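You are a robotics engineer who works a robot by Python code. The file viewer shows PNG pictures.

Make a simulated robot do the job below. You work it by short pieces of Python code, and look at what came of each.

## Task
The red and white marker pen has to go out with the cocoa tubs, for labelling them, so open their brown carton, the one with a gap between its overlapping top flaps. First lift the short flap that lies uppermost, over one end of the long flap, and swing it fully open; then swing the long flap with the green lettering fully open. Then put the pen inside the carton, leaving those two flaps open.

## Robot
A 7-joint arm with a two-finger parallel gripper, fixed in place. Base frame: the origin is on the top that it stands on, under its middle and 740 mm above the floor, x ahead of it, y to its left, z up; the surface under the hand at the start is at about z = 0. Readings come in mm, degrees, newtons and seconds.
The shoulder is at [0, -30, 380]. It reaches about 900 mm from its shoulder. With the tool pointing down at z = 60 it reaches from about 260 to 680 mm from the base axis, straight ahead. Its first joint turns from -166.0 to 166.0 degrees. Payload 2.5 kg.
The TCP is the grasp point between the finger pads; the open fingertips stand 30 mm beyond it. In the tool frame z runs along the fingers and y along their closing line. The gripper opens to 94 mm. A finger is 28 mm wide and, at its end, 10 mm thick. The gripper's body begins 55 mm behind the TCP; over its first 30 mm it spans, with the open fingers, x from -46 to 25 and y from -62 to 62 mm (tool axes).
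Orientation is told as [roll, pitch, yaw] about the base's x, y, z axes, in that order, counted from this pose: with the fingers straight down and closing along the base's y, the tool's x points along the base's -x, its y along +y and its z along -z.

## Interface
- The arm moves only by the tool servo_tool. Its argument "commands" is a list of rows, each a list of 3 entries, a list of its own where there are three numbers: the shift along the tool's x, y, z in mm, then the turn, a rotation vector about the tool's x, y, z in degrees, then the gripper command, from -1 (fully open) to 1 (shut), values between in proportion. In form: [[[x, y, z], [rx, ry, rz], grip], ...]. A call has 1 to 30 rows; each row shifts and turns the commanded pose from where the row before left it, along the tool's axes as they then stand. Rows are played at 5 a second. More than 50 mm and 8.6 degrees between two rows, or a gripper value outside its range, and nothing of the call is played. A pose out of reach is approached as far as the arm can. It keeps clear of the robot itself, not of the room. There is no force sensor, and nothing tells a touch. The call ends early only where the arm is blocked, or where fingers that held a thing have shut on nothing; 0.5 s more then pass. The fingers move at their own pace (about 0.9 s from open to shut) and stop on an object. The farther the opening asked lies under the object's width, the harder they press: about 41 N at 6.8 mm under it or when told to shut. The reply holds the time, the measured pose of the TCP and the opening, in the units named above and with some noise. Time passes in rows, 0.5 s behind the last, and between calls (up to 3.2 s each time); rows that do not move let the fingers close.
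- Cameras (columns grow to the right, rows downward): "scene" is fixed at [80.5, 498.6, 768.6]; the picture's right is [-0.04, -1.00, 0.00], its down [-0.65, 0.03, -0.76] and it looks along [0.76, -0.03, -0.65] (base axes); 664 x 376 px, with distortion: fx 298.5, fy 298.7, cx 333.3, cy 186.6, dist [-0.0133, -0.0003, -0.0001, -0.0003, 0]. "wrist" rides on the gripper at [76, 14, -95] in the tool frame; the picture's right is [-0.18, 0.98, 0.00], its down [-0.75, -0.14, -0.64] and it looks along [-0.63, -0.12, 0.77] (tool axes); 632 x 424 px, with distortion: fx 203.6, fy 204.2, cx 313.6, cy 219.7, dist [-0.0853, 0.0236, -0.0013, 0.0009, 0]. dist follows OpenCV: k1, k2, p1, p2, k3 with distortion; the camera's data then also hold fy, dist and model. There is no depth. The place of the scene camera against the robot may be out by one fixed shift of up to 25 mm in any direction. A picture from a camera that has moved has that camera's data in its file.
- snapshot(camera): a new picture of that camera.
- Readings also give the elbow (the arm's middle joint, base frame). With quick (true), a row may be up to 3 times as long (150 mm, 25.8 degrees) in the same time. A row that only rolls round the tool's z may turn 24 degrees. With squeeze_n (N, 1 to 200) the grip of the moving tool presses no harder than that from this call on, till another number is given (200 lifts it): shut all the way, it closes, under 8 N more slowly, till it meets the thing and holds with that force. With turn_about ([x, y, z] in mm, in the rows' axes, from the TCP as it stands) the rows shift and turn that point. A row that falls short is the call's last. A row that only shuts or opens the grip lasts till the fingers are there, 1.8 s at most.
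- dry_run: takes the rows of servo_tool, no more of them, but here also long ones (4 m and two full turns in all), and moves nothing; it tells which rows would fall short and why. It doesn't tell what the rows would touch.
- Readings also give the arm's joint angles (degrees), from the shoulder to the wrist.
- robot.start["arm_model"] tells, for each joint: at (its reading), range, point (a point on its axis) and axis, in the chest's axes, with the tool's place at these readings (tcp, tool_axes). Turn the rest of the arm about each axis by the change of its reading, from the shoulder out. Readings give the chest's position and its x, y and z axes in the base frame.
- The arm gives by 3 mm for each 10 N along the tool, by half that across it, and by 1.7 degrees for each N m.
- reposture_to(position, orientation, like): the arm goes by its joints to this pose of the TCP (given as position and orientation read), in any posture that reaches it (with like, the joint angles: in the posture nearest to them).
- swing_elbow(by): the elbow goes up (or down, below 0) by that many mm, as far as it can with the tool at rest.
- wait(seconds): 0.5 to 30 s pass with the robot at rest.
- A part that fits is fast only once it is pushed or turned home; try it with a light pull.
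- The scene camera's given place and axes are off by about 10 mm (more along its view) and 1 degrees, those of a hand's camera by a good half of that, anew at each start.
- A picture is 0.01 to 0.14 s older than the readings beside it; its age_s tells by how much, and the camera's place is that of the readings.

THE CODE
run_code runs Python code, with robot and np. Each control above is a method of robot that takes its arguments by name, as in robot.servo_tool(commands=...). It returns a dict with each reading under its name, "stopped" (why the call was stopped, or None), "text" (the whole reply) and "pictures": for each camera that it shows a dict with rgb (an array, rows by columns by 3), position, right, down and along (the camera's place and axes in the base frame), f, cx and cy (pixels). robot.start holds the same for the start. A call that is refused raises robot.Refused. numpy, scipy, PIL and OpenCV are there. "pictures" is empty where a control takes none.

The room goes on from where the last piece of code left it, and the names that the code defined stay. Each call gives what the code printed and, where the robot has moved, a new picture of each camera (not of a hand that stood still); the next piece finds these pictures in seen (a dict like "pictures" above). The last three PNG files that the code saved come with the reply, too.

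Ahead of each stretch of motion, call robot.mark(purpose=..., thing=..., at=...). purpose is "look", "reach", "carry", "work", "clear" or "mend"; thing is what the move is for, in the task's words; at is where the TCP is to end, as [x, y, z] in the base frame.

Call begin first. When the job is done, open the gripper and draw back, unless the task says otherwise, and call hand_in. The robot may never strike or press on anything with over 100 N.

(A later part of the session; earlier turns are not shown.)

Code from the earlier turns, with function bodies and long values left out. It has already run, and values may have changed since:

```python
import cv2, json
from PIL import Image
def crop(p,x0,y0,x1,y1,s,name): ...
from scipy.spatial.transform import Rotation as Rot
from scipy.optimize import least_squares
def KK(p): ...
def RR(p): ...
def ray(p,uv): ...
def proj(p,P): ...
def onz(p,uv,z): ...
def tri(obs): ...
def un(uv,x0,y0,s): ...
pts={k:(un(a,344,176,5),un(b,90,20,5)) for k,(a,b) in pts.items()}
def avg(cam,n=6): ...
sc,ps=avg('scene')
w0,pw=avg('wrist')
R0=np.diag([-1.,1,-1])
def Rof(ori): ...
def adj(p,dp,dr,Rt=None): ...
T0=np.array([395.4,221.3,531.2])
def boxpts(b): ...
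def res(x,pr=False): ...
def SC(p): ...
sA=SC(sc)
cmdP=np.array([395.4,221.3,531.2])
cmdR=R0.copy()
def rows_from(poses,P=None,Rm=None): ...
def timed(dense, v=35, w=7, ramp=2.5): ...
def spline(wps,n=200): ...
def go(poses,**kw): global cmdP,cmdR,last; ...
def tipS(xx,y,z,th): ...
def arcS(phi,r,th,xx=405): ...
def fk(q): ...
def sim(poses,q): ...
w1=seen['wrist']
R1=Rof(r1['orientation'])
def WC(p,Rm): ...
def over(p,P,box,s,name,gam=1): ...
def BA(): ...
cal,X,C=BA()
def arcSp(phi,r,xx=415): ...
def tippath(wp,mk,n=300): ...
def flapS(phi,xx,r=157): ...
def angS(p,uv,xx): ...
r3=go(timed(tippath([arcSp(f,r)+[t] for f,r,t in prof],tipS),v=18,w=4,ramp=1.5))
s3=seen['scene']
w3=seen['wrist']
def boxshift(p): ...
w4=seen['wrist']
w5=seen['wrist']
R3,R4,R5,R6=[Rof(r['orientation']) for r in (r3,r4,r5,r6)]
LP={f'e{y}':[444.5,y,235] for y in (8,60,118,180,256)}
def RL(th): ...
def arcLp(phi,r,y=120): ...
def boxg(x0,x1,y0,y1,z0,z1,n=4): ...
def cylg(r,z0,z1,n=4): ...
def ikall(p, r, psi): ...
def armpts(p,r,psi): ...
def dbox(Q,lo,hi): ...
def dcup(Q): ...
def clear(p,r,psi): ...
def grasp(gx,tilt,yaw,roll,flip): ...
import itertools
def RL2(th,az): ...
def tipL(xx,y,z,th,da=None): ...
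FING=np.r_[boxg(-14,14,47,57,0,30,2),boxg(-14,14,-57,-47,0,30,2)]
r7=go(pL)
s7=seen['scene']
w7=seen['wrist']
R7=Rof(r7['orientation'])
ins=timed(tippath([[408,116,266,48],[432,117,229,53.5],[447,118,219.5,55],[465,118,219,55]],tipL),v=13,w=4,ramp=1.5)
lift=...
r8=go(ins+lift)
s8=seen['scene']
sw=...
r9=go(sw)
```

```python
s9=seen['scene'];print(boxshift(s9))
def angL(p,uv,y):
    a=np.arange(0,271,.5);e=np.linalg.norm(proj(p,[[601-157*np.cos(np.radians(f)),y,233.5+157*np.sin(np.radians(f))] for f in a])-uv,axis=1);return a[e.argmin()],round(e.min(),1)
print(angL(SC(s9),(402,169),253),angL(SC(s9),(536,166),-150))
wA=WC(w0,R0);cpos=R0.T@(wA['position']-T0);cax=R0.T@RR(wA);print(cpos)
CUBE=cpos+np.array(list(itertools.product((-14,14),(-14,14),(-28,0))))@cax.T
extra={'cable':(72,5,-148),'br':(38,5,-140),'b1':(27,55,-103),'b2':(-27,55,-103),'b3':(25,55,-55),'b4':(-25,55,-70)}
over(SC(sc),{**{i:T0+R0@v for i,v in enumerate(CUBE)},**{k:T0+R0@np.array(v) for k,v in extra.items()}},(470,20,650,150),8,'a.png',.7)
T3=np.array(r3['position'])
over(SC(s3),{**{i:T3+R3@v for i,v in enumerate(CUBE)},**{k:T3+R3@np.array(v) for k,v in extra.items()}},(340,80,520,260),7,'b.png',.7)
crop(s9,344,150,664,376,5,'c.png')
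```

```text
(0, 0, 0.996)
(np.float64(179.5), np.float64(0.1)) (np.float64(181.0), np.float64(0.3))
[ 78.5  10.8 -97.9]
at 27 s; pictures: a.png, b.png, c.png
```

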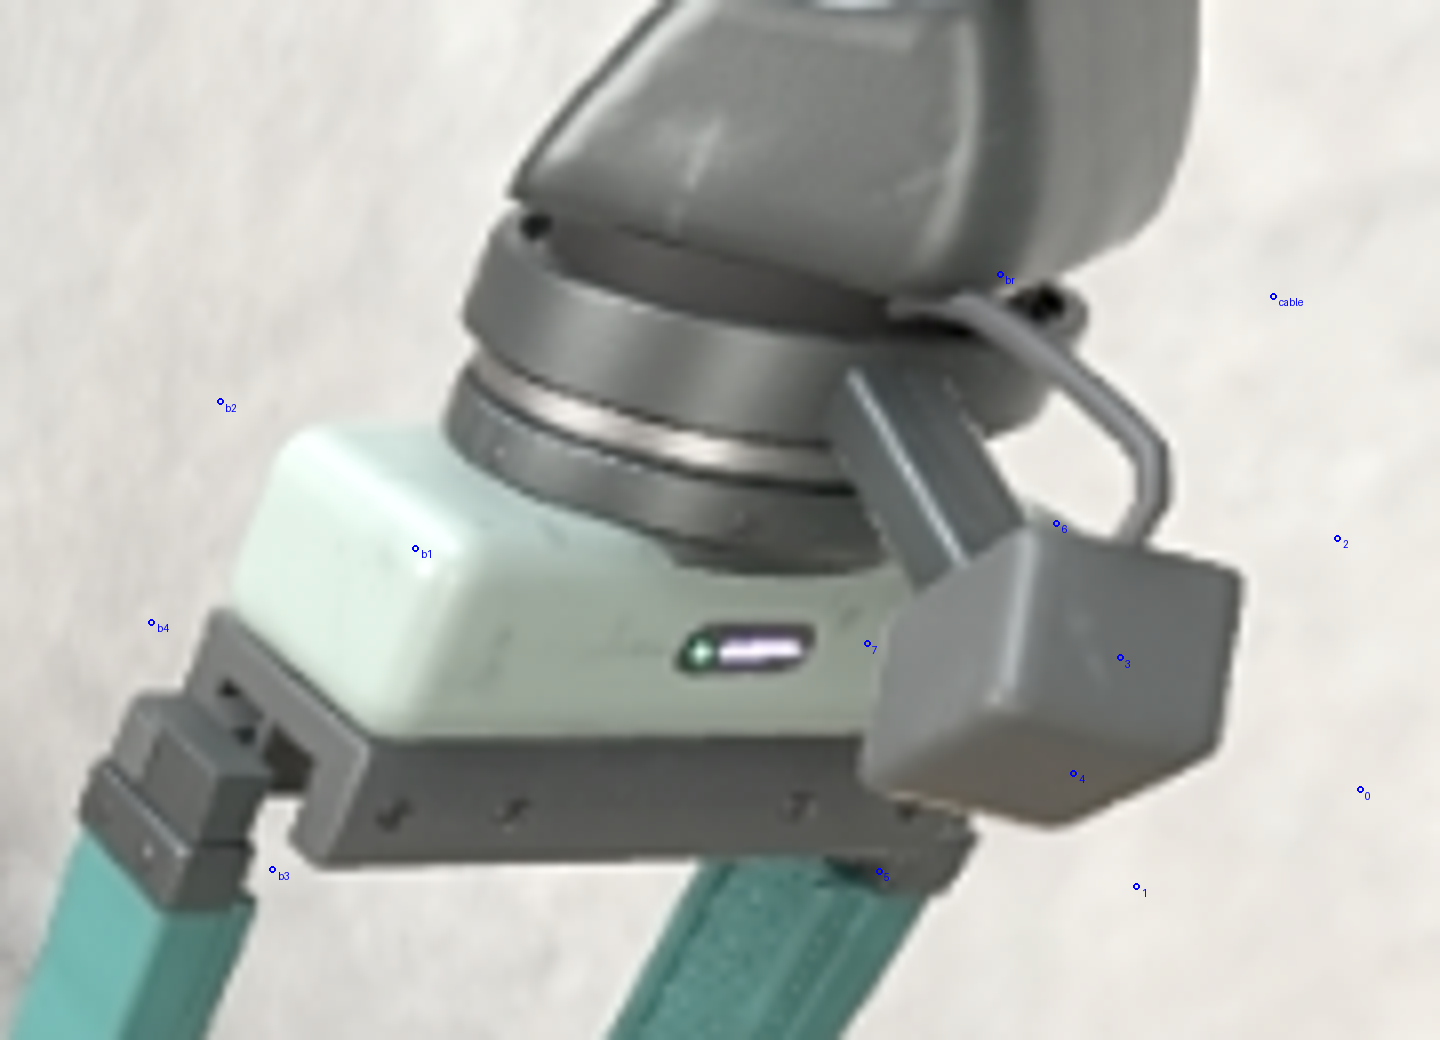

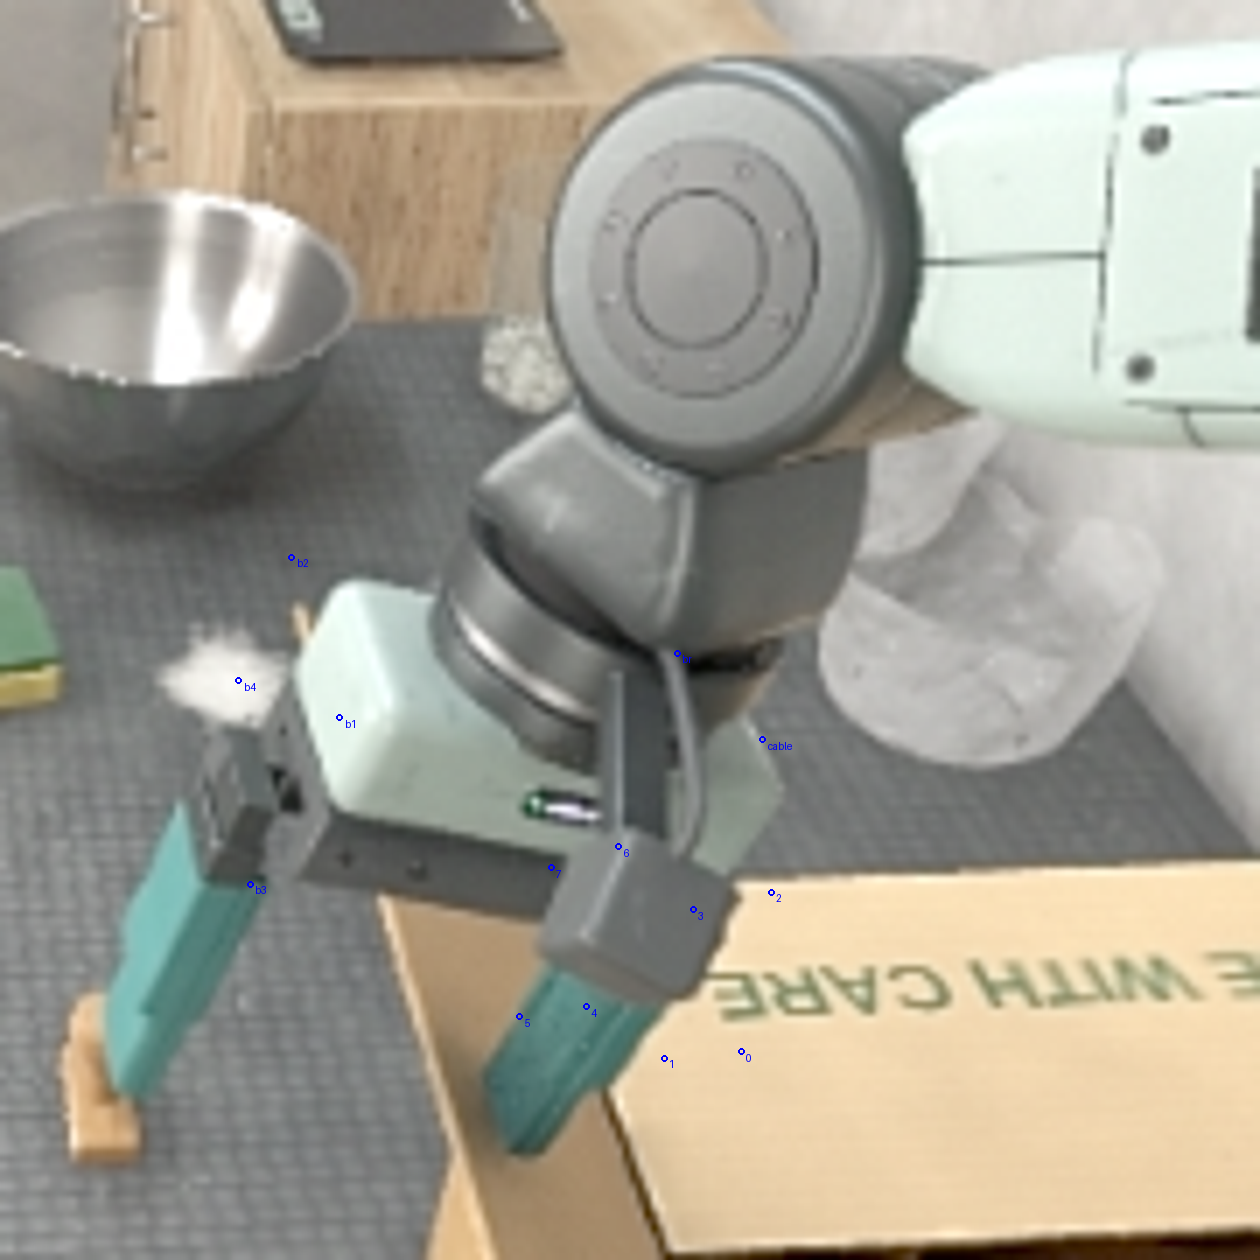

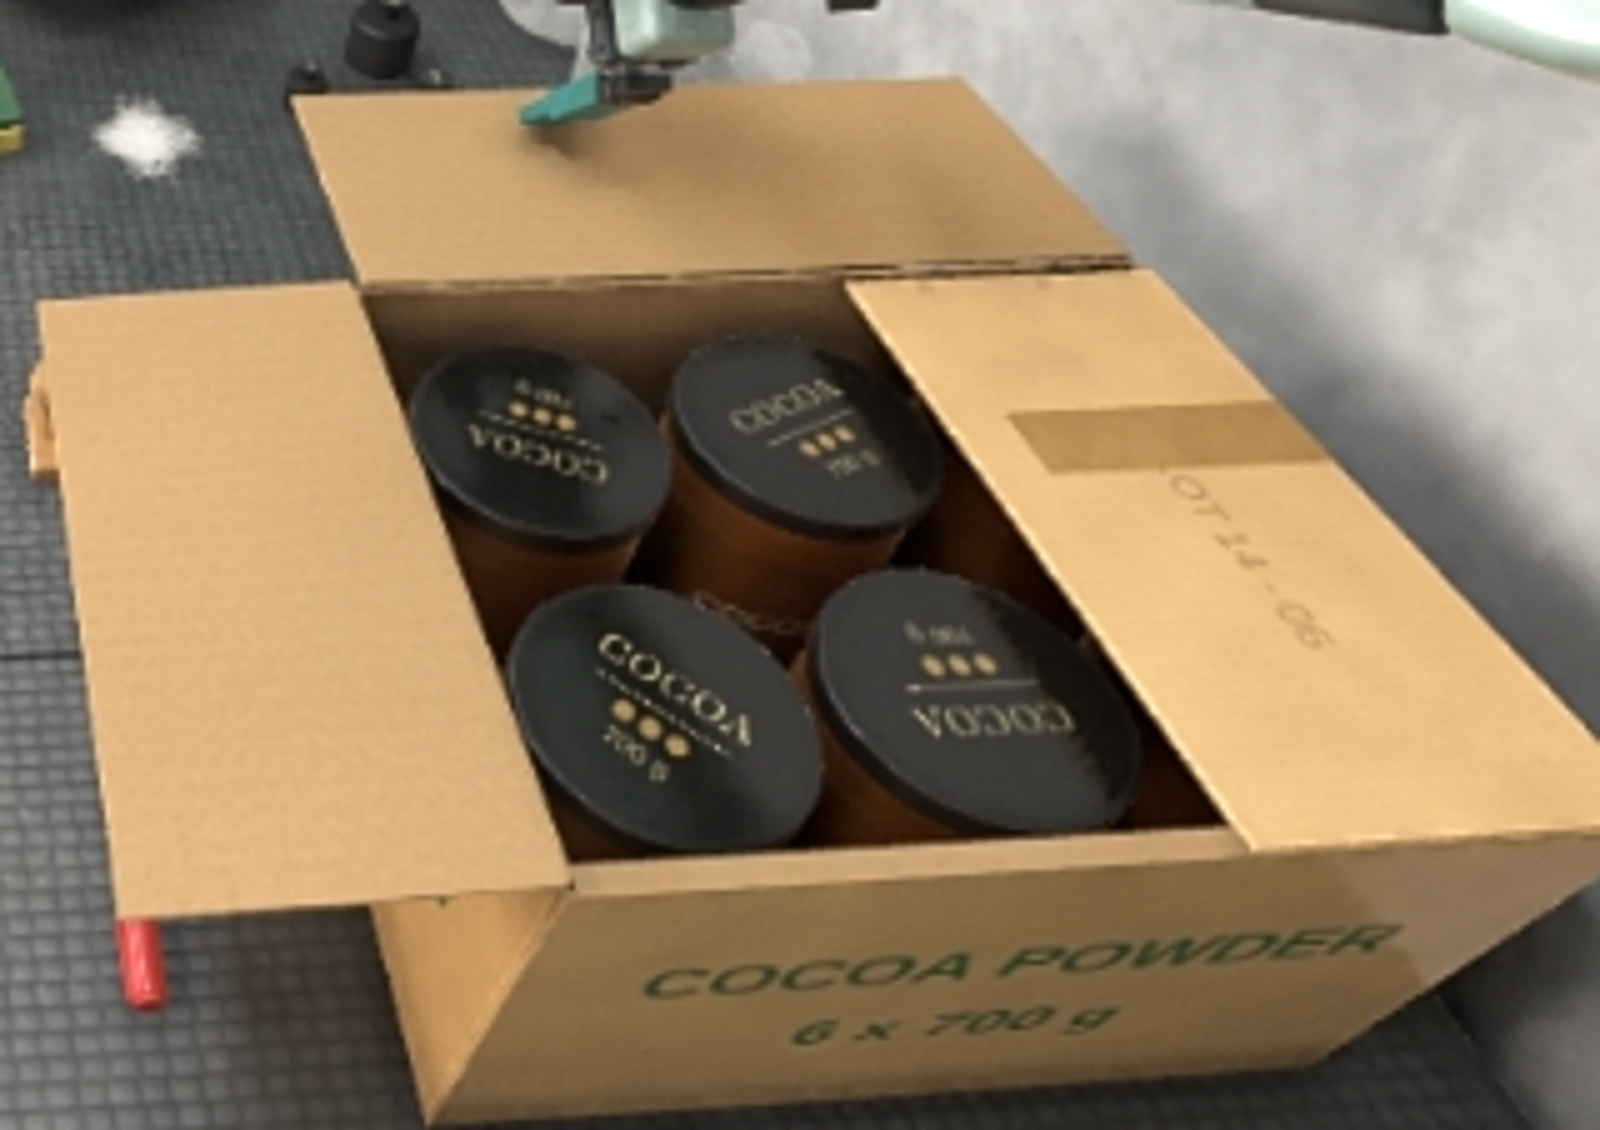

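```python
HAND=np.r_[boxg(-27,27,-56,56,-103,-55),boxg(-46,-20,-18,18,-98,-55),cylg(36,-180,-103,6),CUBE,boxg(35,72,-5,20,-135,-110)]
def RP(tilt,yaw=0,roll=0): return grasp(400,tilt,yaw,roll,1)[1]
def vcam(p,r):
    q=dict(wA);q['position']=p+r@cpos;q['right'],q['down'],q['along']=(r@cax).T;return q
for p,t in [((330,505,310),15),((350,510,290),20),((360,510,260),25),((340,515,280),12)]:
    c=vcam(np.array(p,float),RP(t));T=[(258,358,92),(200,418,92),(140,358,92),(200,298,92),(200,358,0),(355,379,9),(492,379,9),(80,490,0)]
    print(p,t,c['position'],proj(c,T).round().tolist(),[ (c['position']+(np.array(v)-c['position'])*(235-c['position'][2])/(v[2]-c['position'][2]))[:2] for v in T[:1]+T[5:7]],clear(np.array(p,float),RP(t),5))
G45=1-2*48/94
look=(np.array([345,508,290.]),RP(17),G45)
wps=[(cmdP,cmdR,-1),(cmdP+[-22,6,48],cmdR,-1),(np.array([560,300,375.]),Rot.from_rotvec(np.radians(26)*np.array([np.sin(.3),-np.cos(.3),0])).as_matrix()@Rof([0,0,135]),-.6),(np.array([395,470,345.]),RP(17,6),G45),look]
pP=timed(spline(wps),v=36,w=7)
q=sim(pP,r9['joint angles'])
print([round((p+np.r_[HAND,FING]@r.T)[:,2].min()) for p,r,g in pP])
print(robot.dry_run(commands=rows_from(pP+[(np.array([380,505,170.]),RP(40),G45),(np.array([400,495,62.]),RP(47),G45),(np.array([405,379,58.]),RP(47),G45),(*grasp(420,47,0,0,1),G45)]))['text'])
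```

```text
(330, 505, 310) 15 [380.5 494.2 424.9] [[415.0, 191.0], [380.0, 226.0], [412.0, 250.0], [447.0, 217.0], [397.0, 204.0], [387.0, 130.0], [383.0, 44.0], [343.0, 256.0]] [array([310.6, 416.5]), array([368.8, 441.6]), array([431.4, 441.6])] [122.7 223.4 269.8 351.2]
(350, 510, 290) 20 [390.3 499.2 408.9] [[424.0, 217.0], [388.0, 253.0], [422.0, 277.0], [458.0, 244.0], [405.0, 228.0], [393.0, 155.0], [389.0, 73.0], [349.0, 281.0]] [array([317.7, 421.7]), array([374.9, 446.9]), array([434.5, 446.9])] [101.1 215.8 251.5 326. ]
(360, 510, 260) 25 [389.7 499.2 381.9] [[435.0, 241.0], [396.0, 280.0], [434.0, 307.0], [473.0, 271.0], [412.0, 252.0], [400.0, 175.0], [393.0, 91.0], [352.0, 308.0]] [array([323. , 427.6]), array([376.1, 451.8]), array([430. , 451.8])] [ 70.3 202.8 221.5 290.4]
(340, 515, 280) 12 [396.4 504.2 392.1] [[428.0, 195.0], [389.0, 231.0], [422.0, 255.0], [460.0, 222.0], [405.0, 205.0], [397.0, 127.0], [397.0, 29.0], [348.0, 258.0]] [array([324. , 427.7]), array([379.4, 452.9]), array([435.6, 452.9])] [ 99.1 218.4 247.7 324.2]
[747.4 113.9 305.9] [  1.3  56.4  24.7  60.  -32.1  28.3 -64.4] elbow [323.7 -21.9 554.1] wrist [619.8  81.1 463. ]
[739.2 115.9 327.9] [  1.6  53.6  25.2  61.8 -31.7  29.5 -64.1] elbow [314.7 -22.8 569.8] wrist [611.6  83.2 485. ]
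[715.5 126.2 349.1] [  1.2  48.4  24.7  67.9 -31.7  28.8 -61.9] elbow [296.3 -20.5 597.4] wrist [588.5  93.2 506.6]
[689.1 147.6 358.3] [ -0.2  44.7  24.9  72.7 -32.6  29.2 -62.2] elbow [281.4 -13.2 615.9] wrist [566.1 113.6 518.9]
[665.2 172.9 364.5] [ -1.9  42.5  26.   75.3 -33.7  31.4 -64.3] elbow [271.3  -4.5 626.8] wrist [548.2 138.2 529.2]
[642.8 199.6 368.7] [ -3.9  41.2  27.4  76.5 -34.8  34.5 -67.3] elbow [264.2   5.2 633.2] wrist [532.4 165.  538. ]
[621.7 226.2 371.6] [ -6.1  40.6  28.9  76.8 -35.8  37.9 -70.5] elbow [259.3  15.7 636.6] wrist [518.1 192.5 545.3]
[600.7 252.6 373.6] [ -8.5  40.3  30.2  76.6 -36.8  41.6 -73.7] elbow [255.5  27.3 638. ] wrist [503.8 220.7 551.4]
[578.7 279.2 374.7] [-11.3  40.3  31.4  76.1 -37.9  45.4 -76.8] elbow [252.   40.2 638.3] wrist [488.2 250.1 556.3]
[554.9 305.3 375. ] [-14.3  40.4  32.5  75.7 -38.9  49.  -79.4] elbow [247.8  53.8 638.3] wrist [470.2 279.5 559.9]
[530.8 331.2 374. ] [-17.6  40.9  33.4  74.8 -39.9  52.8 -82.1] elbow [244.4  68.9 636.2] wrist [451.7 309.8 561.9]
[507.4 356.7 371.9] [-21.1  42.   34.3  73.1 -41.   57.1 -85.2] elbow [241.9  86.  631.4] wrist [433.7 341.  562.5]
[484.  382.1 368.5] [-24.9  43.5  35.   70.8 -42.   61.5 -88.4] elbow [239.4 104.9 624.3] wrist [415.1 372.7 561.3]
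[460.  407.6 363.8] [-29.   45.4  35.6  68.2 -43.1  65.7 -91.6] elbow [235.9 125.3 615.4] wrist [395.1 404.5 558.2]
[435.6 432.4 357.8] [-32.9  47.3  36.1  65.6 -44.2  69.2 -94.4] elbow [231.  145.8 605.6] wrist [373.6 434.7 553.1]
[410.6 456.2 350.3] [-36.7  49.2  36.5  63.5 -45.2  71.7 -96.4] elbow [224.4 164.9 596.3] wrist [350.4 461.9 546.2]
[385.3 478.  339.3] [-39.9  50.7  36.8  62.8 -46.1  72.4 -97. ] elbow [217.1 180.8 588.7] wrist [325.9 484.  535.4]
[364.3 494.2 316.1] [-42.1  52.1  36.6  64.5 -47.4  70.  -95.6] elbow [212.9 192.2 581.1] wrist [304.8 497.8 512.2]
[351.5 503.4 298.7] [-43.3  53.1  36.4  65.9 -48.4  67.9 -94.3] elbow [210.7 199.1 575.7] wrist [291.7 504.7 494.8]
[345. 508. 290.] [-44.   53.6  36.3  66.6 -48.9  66.8 -93.5] elbow [209.4 202.6 572.9] wrist [285.1 508.  486. ]
[245, 267, 289, 299, 306, 311, 315, 318, 321, 323, 325, 326, 326, 324, 322, 317, 306, 283, 266, 257]
every row is in reach
at 27 s; pictures: scene, wrist
```

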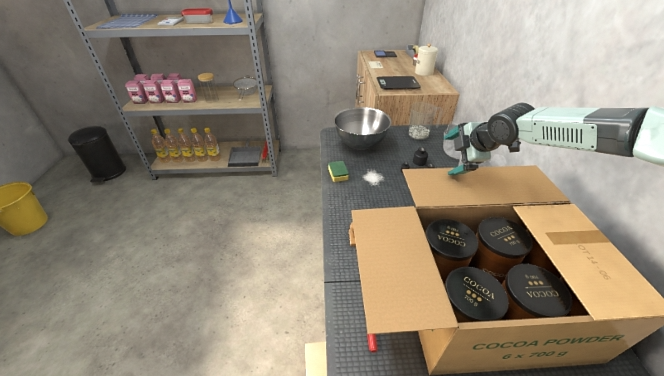

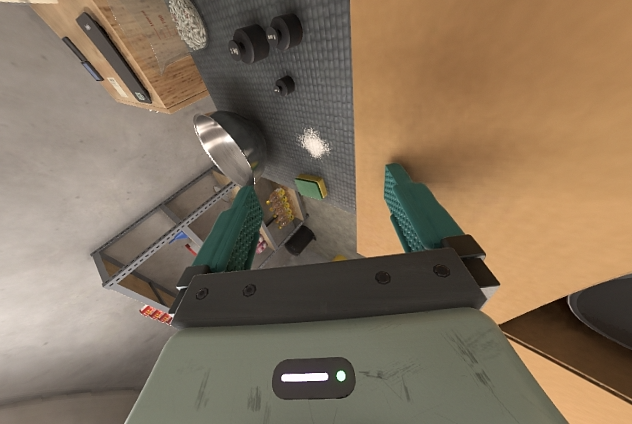

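```python
def ik(p,r,j3,q0):
    def f(v):
        q=np.r_[v[:2],j3,v[2:]];P,Rm,_,_=fk(q);return np.r_[(P-p)/300,Rot.from_matrix(r@Rm.T).as_rotvec()]
    o=least_squares(f,np.r_[q0[:2],q0[3:]]);return np.r_[o.x[:2],j3,o.x[2:]],o.cost
def armq(q):
    P,Rm,Ps,As=fk(q);W=Ps[5];f=As[4];j6=As[5];n=np.cross(j6,f)
    return np.concatenate([P+HAND@Rm.T,W+cylg(33,-48,48)@np.array([f,n,j6]),W+boxg(-33,33,-33,33,25,72)@np.array([np.cross(j6,As[6]),j6,As[6]]),W+boxg(-32,32,-36,36,-130,-20,5)@np.array([n,j6,f]),W+cylg(50,-320,-130,6)@np.array([n,j6,f])])
def clearq(q):
    Q=armq(q);return np.array([dbox(Q,[301,260,230],[603,418,238]),dbox(Q,[301,-152,0],[760,261,236]),dcup(Q),Q[:,2].min()])
def sim2(poses,q,pr=True):
    q=np.array(q,float);out=[]
    for p,r,g in poses:
        for it in range(25):
            P,Rm,Ps,As=fk(q);J=np.r_[np.cross(As,P-Ps).T/300,As.T]
            e=np.r_[(p-P)/300,Rot.from_matrix(r@Rm.T).as_rotvec()]
            if np.abs(e).max()<3e-4:break
            dq=J.T@np.linalg.solve(J@J.T+1e-4*np.eye(6),e);q+=np.degrees(dq*min(1,.08/max(1e-9,np.abs(dq).max())))
        out.append(clearq(q))
        if pr: print(p,q,'elbow',Ps[3],'clear',out[-1])
    return q,np.array(out)
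up=timed(spline([(cmdP,cmdR,-1),(cmdP+[-10,2,35],cmdR,-.7),(cmdP+[-45,15,75],cmdR,G45)]),v=28,ramp=1.5)
qu,_=sim2(up,r9['joint angles'])
look=(np.array([335,508,320.]),RP(13),G45)
for j3 in(-10,-25):
    ql,c=ik(look[0],look[1],j3,np.array([-65,50,0,66,-10,60,-120.]));print('j3',j3,ql,c)
    for t in np.linspace(0,1,9):
        qq=qu+(ql-qu)*t;print('  ',fk(qq)[0],clearq(qq))
    sim2([(np.array([380,505,170.]),RP(35),G45),(np.array([400,495,62.]),RP(47),G45),(np.array([405,379,58.]),RP(47),G45),(*grasp(420,47,0,0,1),G45)],ql)
```

```text
[749.5 113.4 306.2] [  1.3  56.8  25.   59.2 -32.   28.8 -64.8] elbow [324.9 -21.9 551.9] clear [164.5  73.7 508.2 309.7]
[742.3 115.  328. ] [  1.6  54.2  25.5  60.6 -31.6  30.  -64.6] elbow [316.6 -23.  566.6] clear [172.2  95.5 513.6 331.5]
[730.7 118.6 347.5] [  1.7  51.   25.6  63.4 -31.3  30.5 -63.7] elbow [305.8 -23.2 583.9] clear [178.3 114.9 513.8 350.9]
[715.2 124.7 363.3] [  1.5  47.5  25.3  67.2 -31.2  30.1 -62. ] elbow [292.8 -21.9 602.2] clear [182.1 130.7 508.3 366.7]
[706.5 128.2 369.9] [  1.3  45.7  25.   69.4 -31.1  29.8 -61. ] elbow [285.7 -20.8 611.2] clear [183.6 137.4 504.2 373.4]
j3 -10 [ -66.8   47.7  -10.    63.5   -4.4   62.9 -117.7] 2.353830848693901e-19
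   [706.5 128.2 369.9] [183.6 137.4 504.2 373.4]
   [679.2 190.8 354.1] [143.7 129.9 458.4 365.9]
   [645.5 249.9 341.2] [121.1 122.2 415.5 358.2]
   [605.8 305.2 331.2] [114.6 119.7 376.4 352.6]
   [560.7 356.1 324. ] [112.2 127.9 342.3 350.2]
   [510.5 402.2 319.4] [112.9 147.2 314.6 350.9]
   [455.9 443.2 317.4] [116.2 175.5 294.9 354.2]
   [397.2 478.6 317.6] [122.2 207.1 284.2 358.3]
   [335. 508. 320.] [134.  231.9 282.5 363.2]
[380. 505. 170.] [-78.3  62.5 -26.1  73.7 -16.9  33.6 -98.5] elbow [ 84.8 299.6 519.1] clear [ 31.  188.  141.7 188.7]
[400. 495.  62.] [-85.7  81.7 -39.5  70.1 -18.7  23.5 -81.4] elbow [ 51.3 333.2 404.1] clear [ 50.2 178.   75.6  65.9]
[405. 379.  58.] [-91.6  80.3 -47.1  96.7 -19.1   1.2 -76.8] elbow [ 16.9 335.4 416.8] clear [ 2.  62.  37.6 61.9]
[407.3 379.   33.3] [-91.1  84.  -46.9  94.1 -18.    0.9 -75.6] elbow [ 19.9 336.8 393.2] clear [18.  62.  21.1 37.2]
j3 -25 [ -74.2   49.4  -25.    63.5    8.6   63.1 -125. ] 3.5149845057977156e-23
   [706.5 128.2 369.9] [183.6 137.4 504.2 373.4]
   [678.9 188.2 347.7] [139.7 124.8 455.7 360.8]
   [645.2 245.  330.6] [112.7 113.1 410.6 349.1]
   [605.8 298.5 318.4] [103.7 108.1 370.  341.7]
   [561.3 348.4 310.8] [101.2 116.2 335.1 339.2]
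   [511.9 394.7 307.6] [103.  136.  307.4 341. ]
   [457.7 437.  308.3] [108.7 166.9 288.7 346.7]
   [398.7 475.  312.5] [117.9 202.4 280.4 353.6]
   [335. 508. 320.] [134.  231.9 282.5 363.2]
[380. 505. 170.] [ -83.9   65.6  -37.1   73.7    1.2   32.7 -110.4] elbow [ 59. 311. 504.] clear [ 31.  188.  141.7 188.7]
[400. 495.  62.] [-89.3  85.2 -47.7  70.1   1.6  22.7 -95.5] elbow [ 32.  336.2 385.7] clear [ 43.7 178.   75.6  65.8]
[405. 379.  58.] [-91.9  80.6 -47.6  96.7   1.    1.1 -96.7] elbow [ 15.5 335.6 415.3] clear [ 3.6 62.  35.5 61.9]
[407.3 379.   33.3] [-91.3  84.2 -47.2  94.1   2.2   0.9 -95.5] elbow [ 18.8 336.9 392. ] clear [21.4 62.  19.7 37.2]
at 27 s; pictures: none, as the robot has not moved
```

```python
robot.mark(purpose="clear",thing="the long flap with the green lettering",at=[float(v) for v in up[-1][0]])
r10=go(up)
def oriof(Rm): return [float(v) for v in Rot.from_matrix(Rm@R0.T).as_euler('xyz',degrees=True)]
ql,c=ik(look[0],look[1],-8,np.array([-65,50,0,66,-10,60,-120.]))
robot.mark(purpose="reach",thing="the red and white marker pen",at=[float(v) for v in look[0]])
r11=robot.reposture_to(position=[float(v) for v in look[0]],orientation=oriof(look[1]),like=[float(v) for v in ql])
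cmdP,cmdR=look[0].copy(),look[1].copy();print(r11['text'],r11['stopped'])
```

```text
time_s: 28.0
position: [705.2, 127.8, 370.3]
orientation: [-39.4, -7.3, 95.8]
opening: 48.1
joint angles: [1.5, 45.7, 25.2, 69.4, -30.8, 29.8, -61.4]
elbow: [283.1, -22.6, 612.3]
joints allow a turn about the tool's z of: [290.0, -130.0]
chest position: [-0.4, 0.3, 380.0]
chest axes: [[1.0, 0.0, 0.0], [0.0, 1.0, 0.0], [0.0, 0.0, 1.0]]
stopped None err [-1.3 -0.4  0.4] rot err [ 0.2  0.1 -0. ]
time_s: 30.7
position: [333.9, 508.2, 320.1]
orientation: [0.2, 13.3, -179.6]
opening: 48.1
joint angles: [-65.0, 47.5, -6.0, 63.4, -8.1, 63.2, -115.9]
elbow: [129.6, 234.2, 599.6]
chest position: [-0.4, 0.3, 380.0]
chest axes: [[1.0, 0.0, 0.0], [0.0, 1.0, 0.0], [0.0, 0.0, 1.0]] None
at 31 s; pictures: scene, wrist
```

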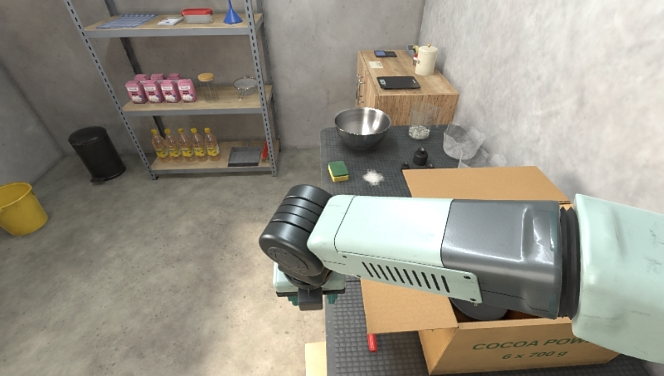

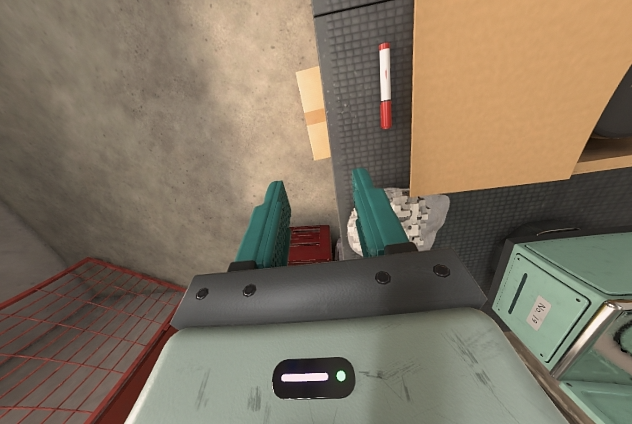

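```python
s11=seen['scene'];w11=seen['wrist'];R11=Rof(r11['orientation'])
w11a,_=avg('wrist')
crop(w11a,320,160,480,280,10,'a.png');crop(w7,490,210,632,340,10,'b.png');crop(w11a,350,30,430,140,10,'c.png')
```

```text
at 31 s; pictures: a.png, b.png, c.png
```

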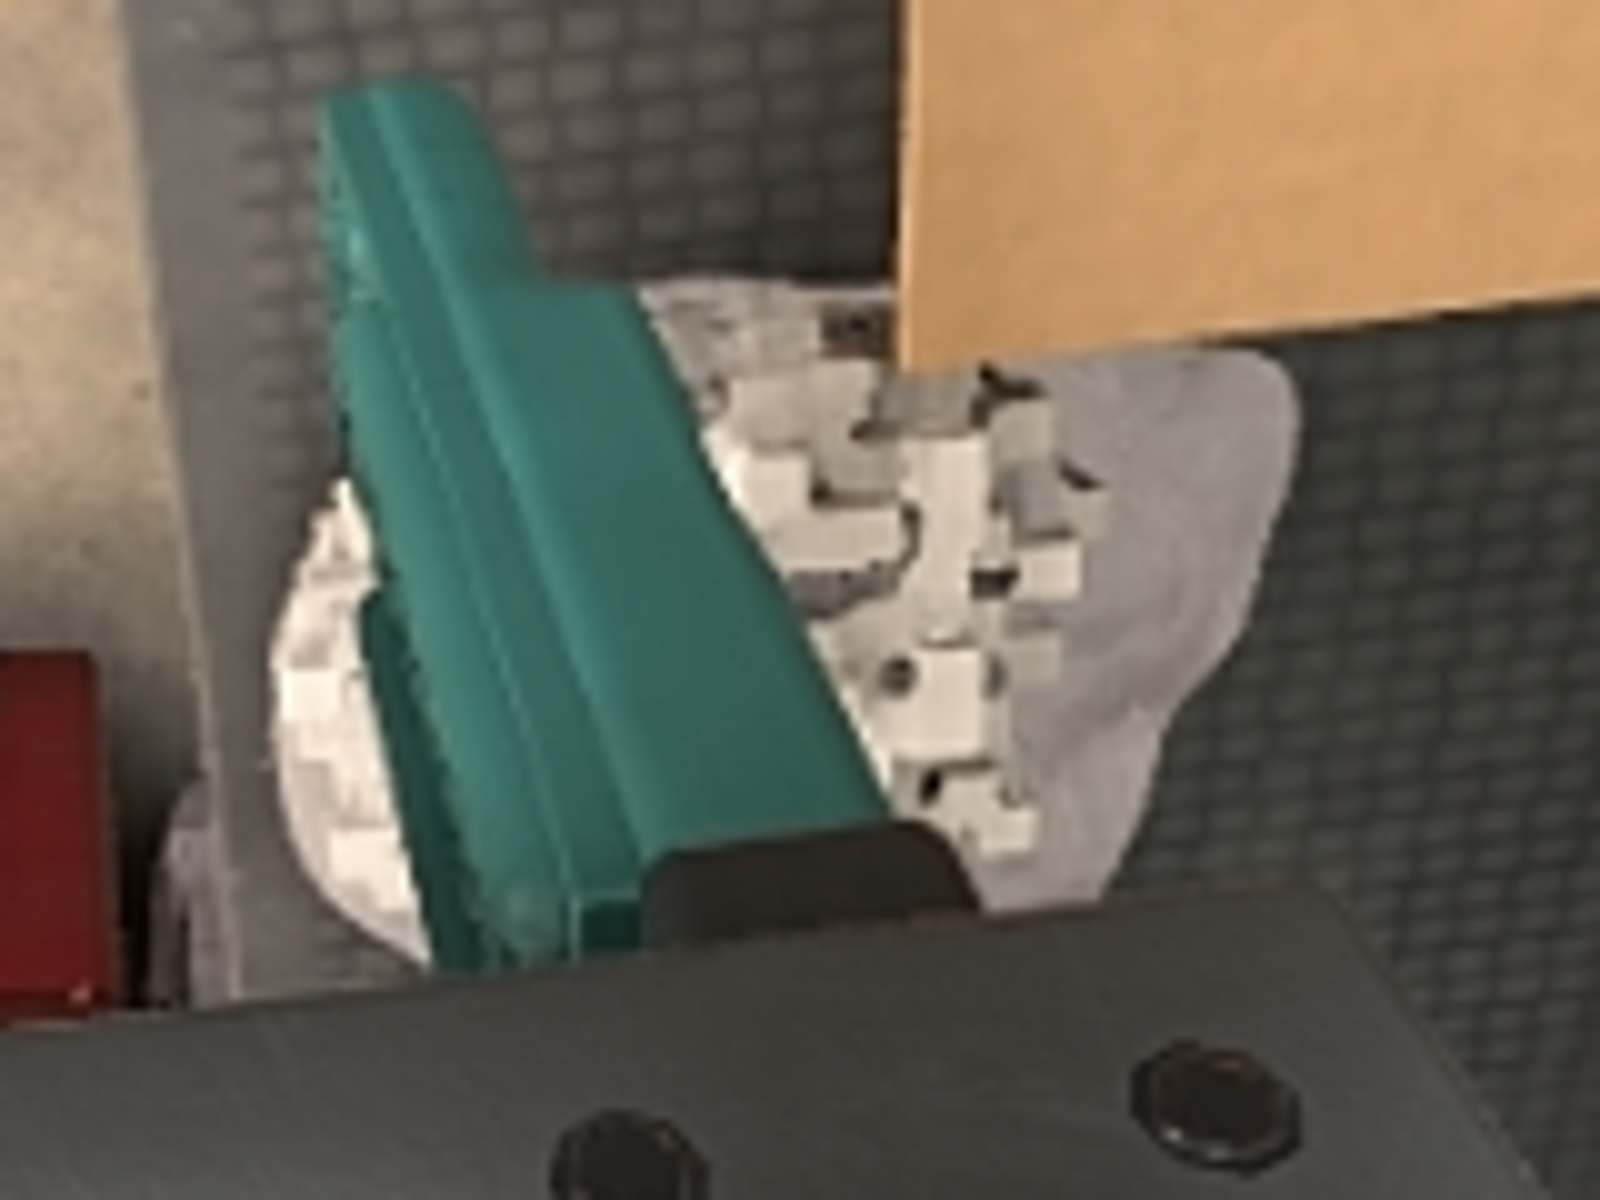

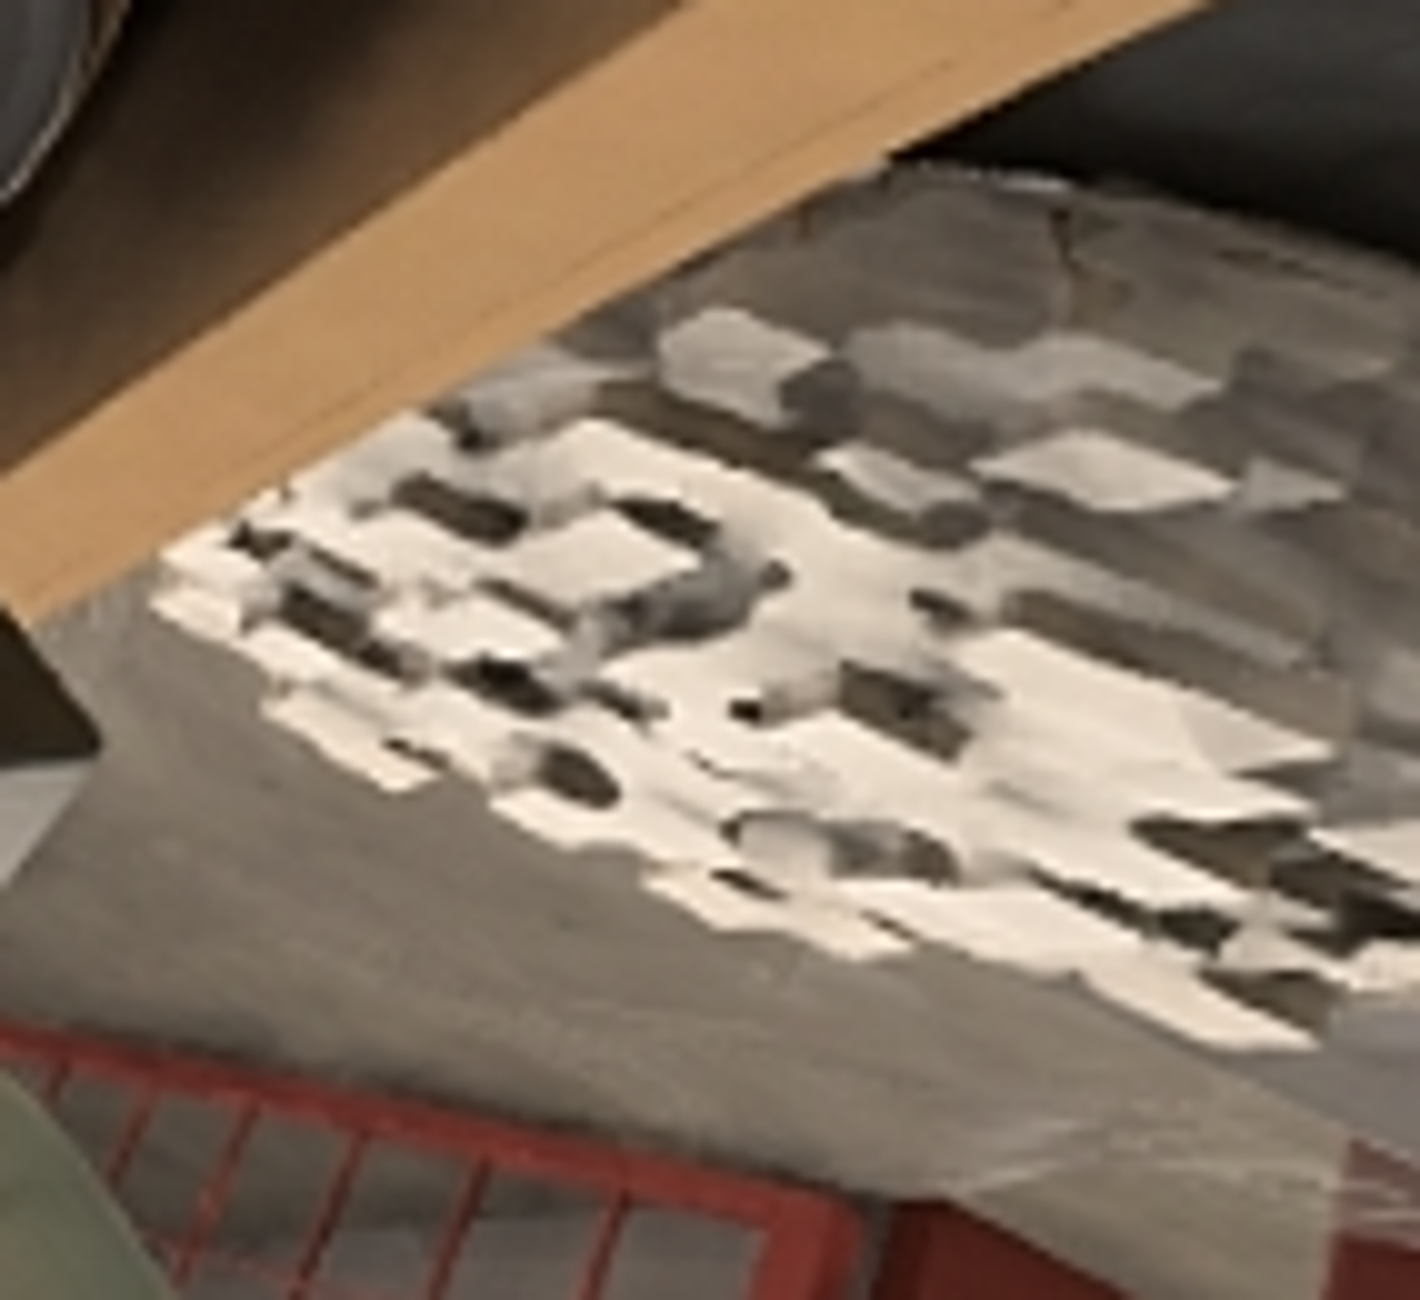

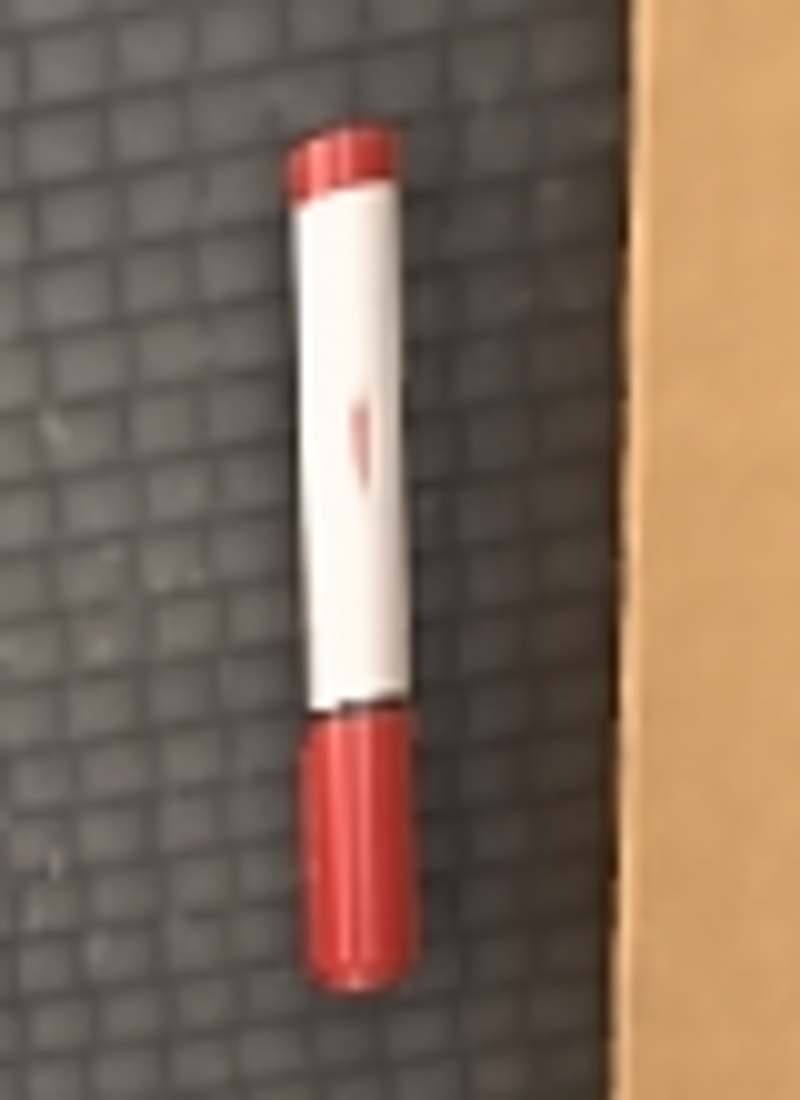

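```python
c11=WC(w11,R11);c7=WC(w7,R7);c1=WC(w1,R1);c3=WC(w3,R3);c5=WC(w5,R5);c4=WC(w4,R4)
u11=lambda u:un(u,320,160,10);u7=lambda u:un(u,490,210,10)
for a,b in[((1047,567),(1100,468)),((897,676),(905,705)),((850,535),(595,555))]: print(tri([(c11,u11(a)),(c7,u7(b))]))
print('pen end',tri([(c11,un((343,130),350,30,10)),(sA if 0 else SC(sc),pts['end'][0]),(wA,pts['end'][1])]),'cap',tri([(c11,un((360,988),350,30,10)),(SC(sc),pts['cap'][0]),(wA,pts['cap'][1])]))
for u in[(343,130),(358,708),(360,988),(297,400),(405,400),(302,800),(416,800)]: print(u,onz(c11,un(u,350,30,10),9))
print('flap corner',tri([(c11,u11((898,374))),(SC(s11),(367,332.5))]))
print('lobe, for several heights -> pixels in w0,w1,w3')
for u in[(1150,345),(1240,348),(1298,410),(1240,630),(1160,740),(1105,890)]:
    for z in(60,90,120,150):
        P=onz(c11,u11(u),z);print(u,P,proj(wA,P)[0],proj(c1,P)[0],proj(c3,P)[0],proj(c7,P)[0])
print('base',[onz(c11,u11(u),0) for u in[(700,275),(880,288)]],[onz(c11,u11(u),45) for u in[(340,485),(272,700),(320,890),(420,965)]])
print('w7 rim rays');
for u in[(950,1195),(1100,1130),(1420,1200),(1420,1240)]: print([onz(c7,u7(u),z) for z in(60,90,120,150)])
crop(sc,430,110,520,200,12,'a.png')
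im=w7['rgb'][200:380,470:632].astype(float);im=np.clip((im-cv2.GaussianBlur(im,(0,0),6))*3+128,0,255);Image.fromarray(im.astype(np.uint8)).resize((162*7,180*7),Image.BICUBIC).save('b.png')
```

```text
(array([174.7, 314.7,  48.1]), [0.3, 0.3])
(array([163.3, 352.5,  66.7]), [0.5, 0.5])
(array([193.9, 360.7,  59.1]), [0.2, 0.2])
pen end (array([492.4, 379.1,   7.8]), [1.9, 1.7, 0.3]) cap (array([355.3, 380.3,   7.3]), [2.1, 1.5, 0.7])
(343, 130) [491.  381.1   9. ]
(358, 708) [402.8 381.5   9. ]
(360, 988) [354.3 382.5   9. ]
(297, 400) [453.1 390.4   9. ]
(405, 400) [450.3 371.8   9. ]
(302, 800) [388.8 392.3   9. ]
(416, 800) [385.8 371.3   9. ]
flap corner (array([302.2, 418.5, 231.7]), [2.1, 2.1])
lobe, for several heights -> pixels in w0,w1,w3
(1150, 345) [226.8 303.8  60. ] [342.5  -5.6] [260.5 -13. ] [179.6 -16. ] [553.2 238.4]
(1150, 345) [239.8 319.5  90. ] [353.3  -1.8] [283.5  -7.4] [192.3 -10.8] [528.  252.6]
(1150, 345) [252.8 335.3 120. ] [365.2   2.3] [306.7  -1.7] [206.2  -5.4] [504.8 266.2]
(1150, 345) [265.9 351.1 150. ] [378.2   7. ] [330.   4.] [221.8   0.4] [483.  279.1]
(1240, 348) [223.7 285.9  60. ] [333.3  -5.6] [250.5 -17. ] [163.9 -17.8] [567.5 233.6]
(1240, 348) [236.9 303.1  90. ] [344.4  -1.9] [275.2 -10.7] [177.4 -12.3] [538.7 249.1]
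(1240, 348) [250.2 320.3 120. ] [356.7   2.3] [299.9  -4.6] [192.2  -6.5] [513.  263.7]
(1240, 348) [263.5 337.6 150. ] [370.2   6.9] [324.6   1.6] [208.6  -0.3] [489.3 277.3]
(1298, 410) [208.8 272.7  60. ] [325.7 -15. ] [238.7 -34.8] [143.  -37.6] [594.2 234.9]
(1298, 410) [223.3 291.   90. ] [337.3 -10.8] [266.  -26.1] [158.6 -30. ] [558.5 251.1]
(1298, 410) [237.7 309.3 120. ] [350.   -6.2] [292.9 -17.9] [175.3 -22.4] [528.2 266.1]
(1298, 410) [252.2 327.6 150. ] [364.1  -1.1] [319.3 -10. ] [193.5 -14.6] [501.2 280. ]
(1240, 630) [160.2 278.4  60. ] [325.3 -58.8] [ 222.5 -110.5] [  93.8 -147.7] [662.2 261.1]
(1240, 630) [178.6 296.3  90. ] [338.  -51.9] [256.4 -87.9] [ 119.5 -126.2] [605.  273.9]
(1240, 630) [197.  314.1 120. ] [351.7 -44.6] [287.5 -69.4] [ 145.1 -105.9] [562.9 285.9]
(1240, 630) [215.4 331.9 150. ] [366.7 -36.7] [317.  -53.4] [170.9 -86.8] [528.4 297.2]
(1160, 740) [135.6 292.5  60. ] [332.  -90.2] [ 218.6 -164.2] [  60.7 -250.4] [690.7 280.5]
(1160, 740) [156.  309.2  90. ] [345.1 -80.8] [ 256.2 -128.9] [  96.2 -212.3] [623.6 289.5]
(1160, 740) [176.3 325.9 120. ] [359.2 -71. ] [ 289.4 -101.6] [ 129.9 -177.3] [576.3 298.6]
(1160, 740) [196.6 342.6 150. ] [374.4 -60.7] [319.8 -79.3] [ 162.3 -145.4] [538.8 307.8]
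(1105, 890) [ 97.8 300.4  60. ] [ 335.5 -153.9] [ 189.2 -315. ] [ -88.2 -592.4] [784.8 315.5]
(1105, 890) [121.2 316.5  90. ] [ 349.9 -137.5] [ 243.  -232.3] [ -12.2 -484.2] [677.  315.2]
(1105, 890) [144.6 332.6 120. ] [ 365.1 -121.3] [ 284.6 -175.3] [  54.7 -389. ] [610.2 318.6]
(1105, 890) [168.  348.6 150. ] [ 381.2 -105.1] [ 319.4 -133.7] [ 113.1 -306.8] [562.6 323.8]
base [array([231.5, 373.6,   0. ]), array([222.8, 333.8,   0. ])] [array([213. , 460.7,  45. ]), array([164.3, 479.1,  45. ]), array([112.8, 472.6,  45. ]), array([ 88.3, 451. ,  45. ])]
w7 rim rays
[array([ 72.2, 475.4,  60. ]), array([101.1, 428.4,  90. ]), array([129.9, 381.3, 120. ]), array([158.8, 334.2, 150. ])]
[array([ 84.1, 436.8,  60. ]), array([111.7, 393.6,  90. ]), array([139.4, 350.4, 120. ]), array([167.1, 307.1, 150. ])]
[array([ 71.8, 416.6,  60. ]), array([100.7, 375.4,  90. ]), array([129.6, 334.2, 120. ]), array([158.5, 293. , 150. ])]
[array([ 65. , 425.7,  60. ]), array([ 94.5, 383.6,  90. ]), array([124.1, 341.5, 120. ]), array([153.7, 299.4, 150. ])]
at 31 s; pictures: a.png, b.png
```

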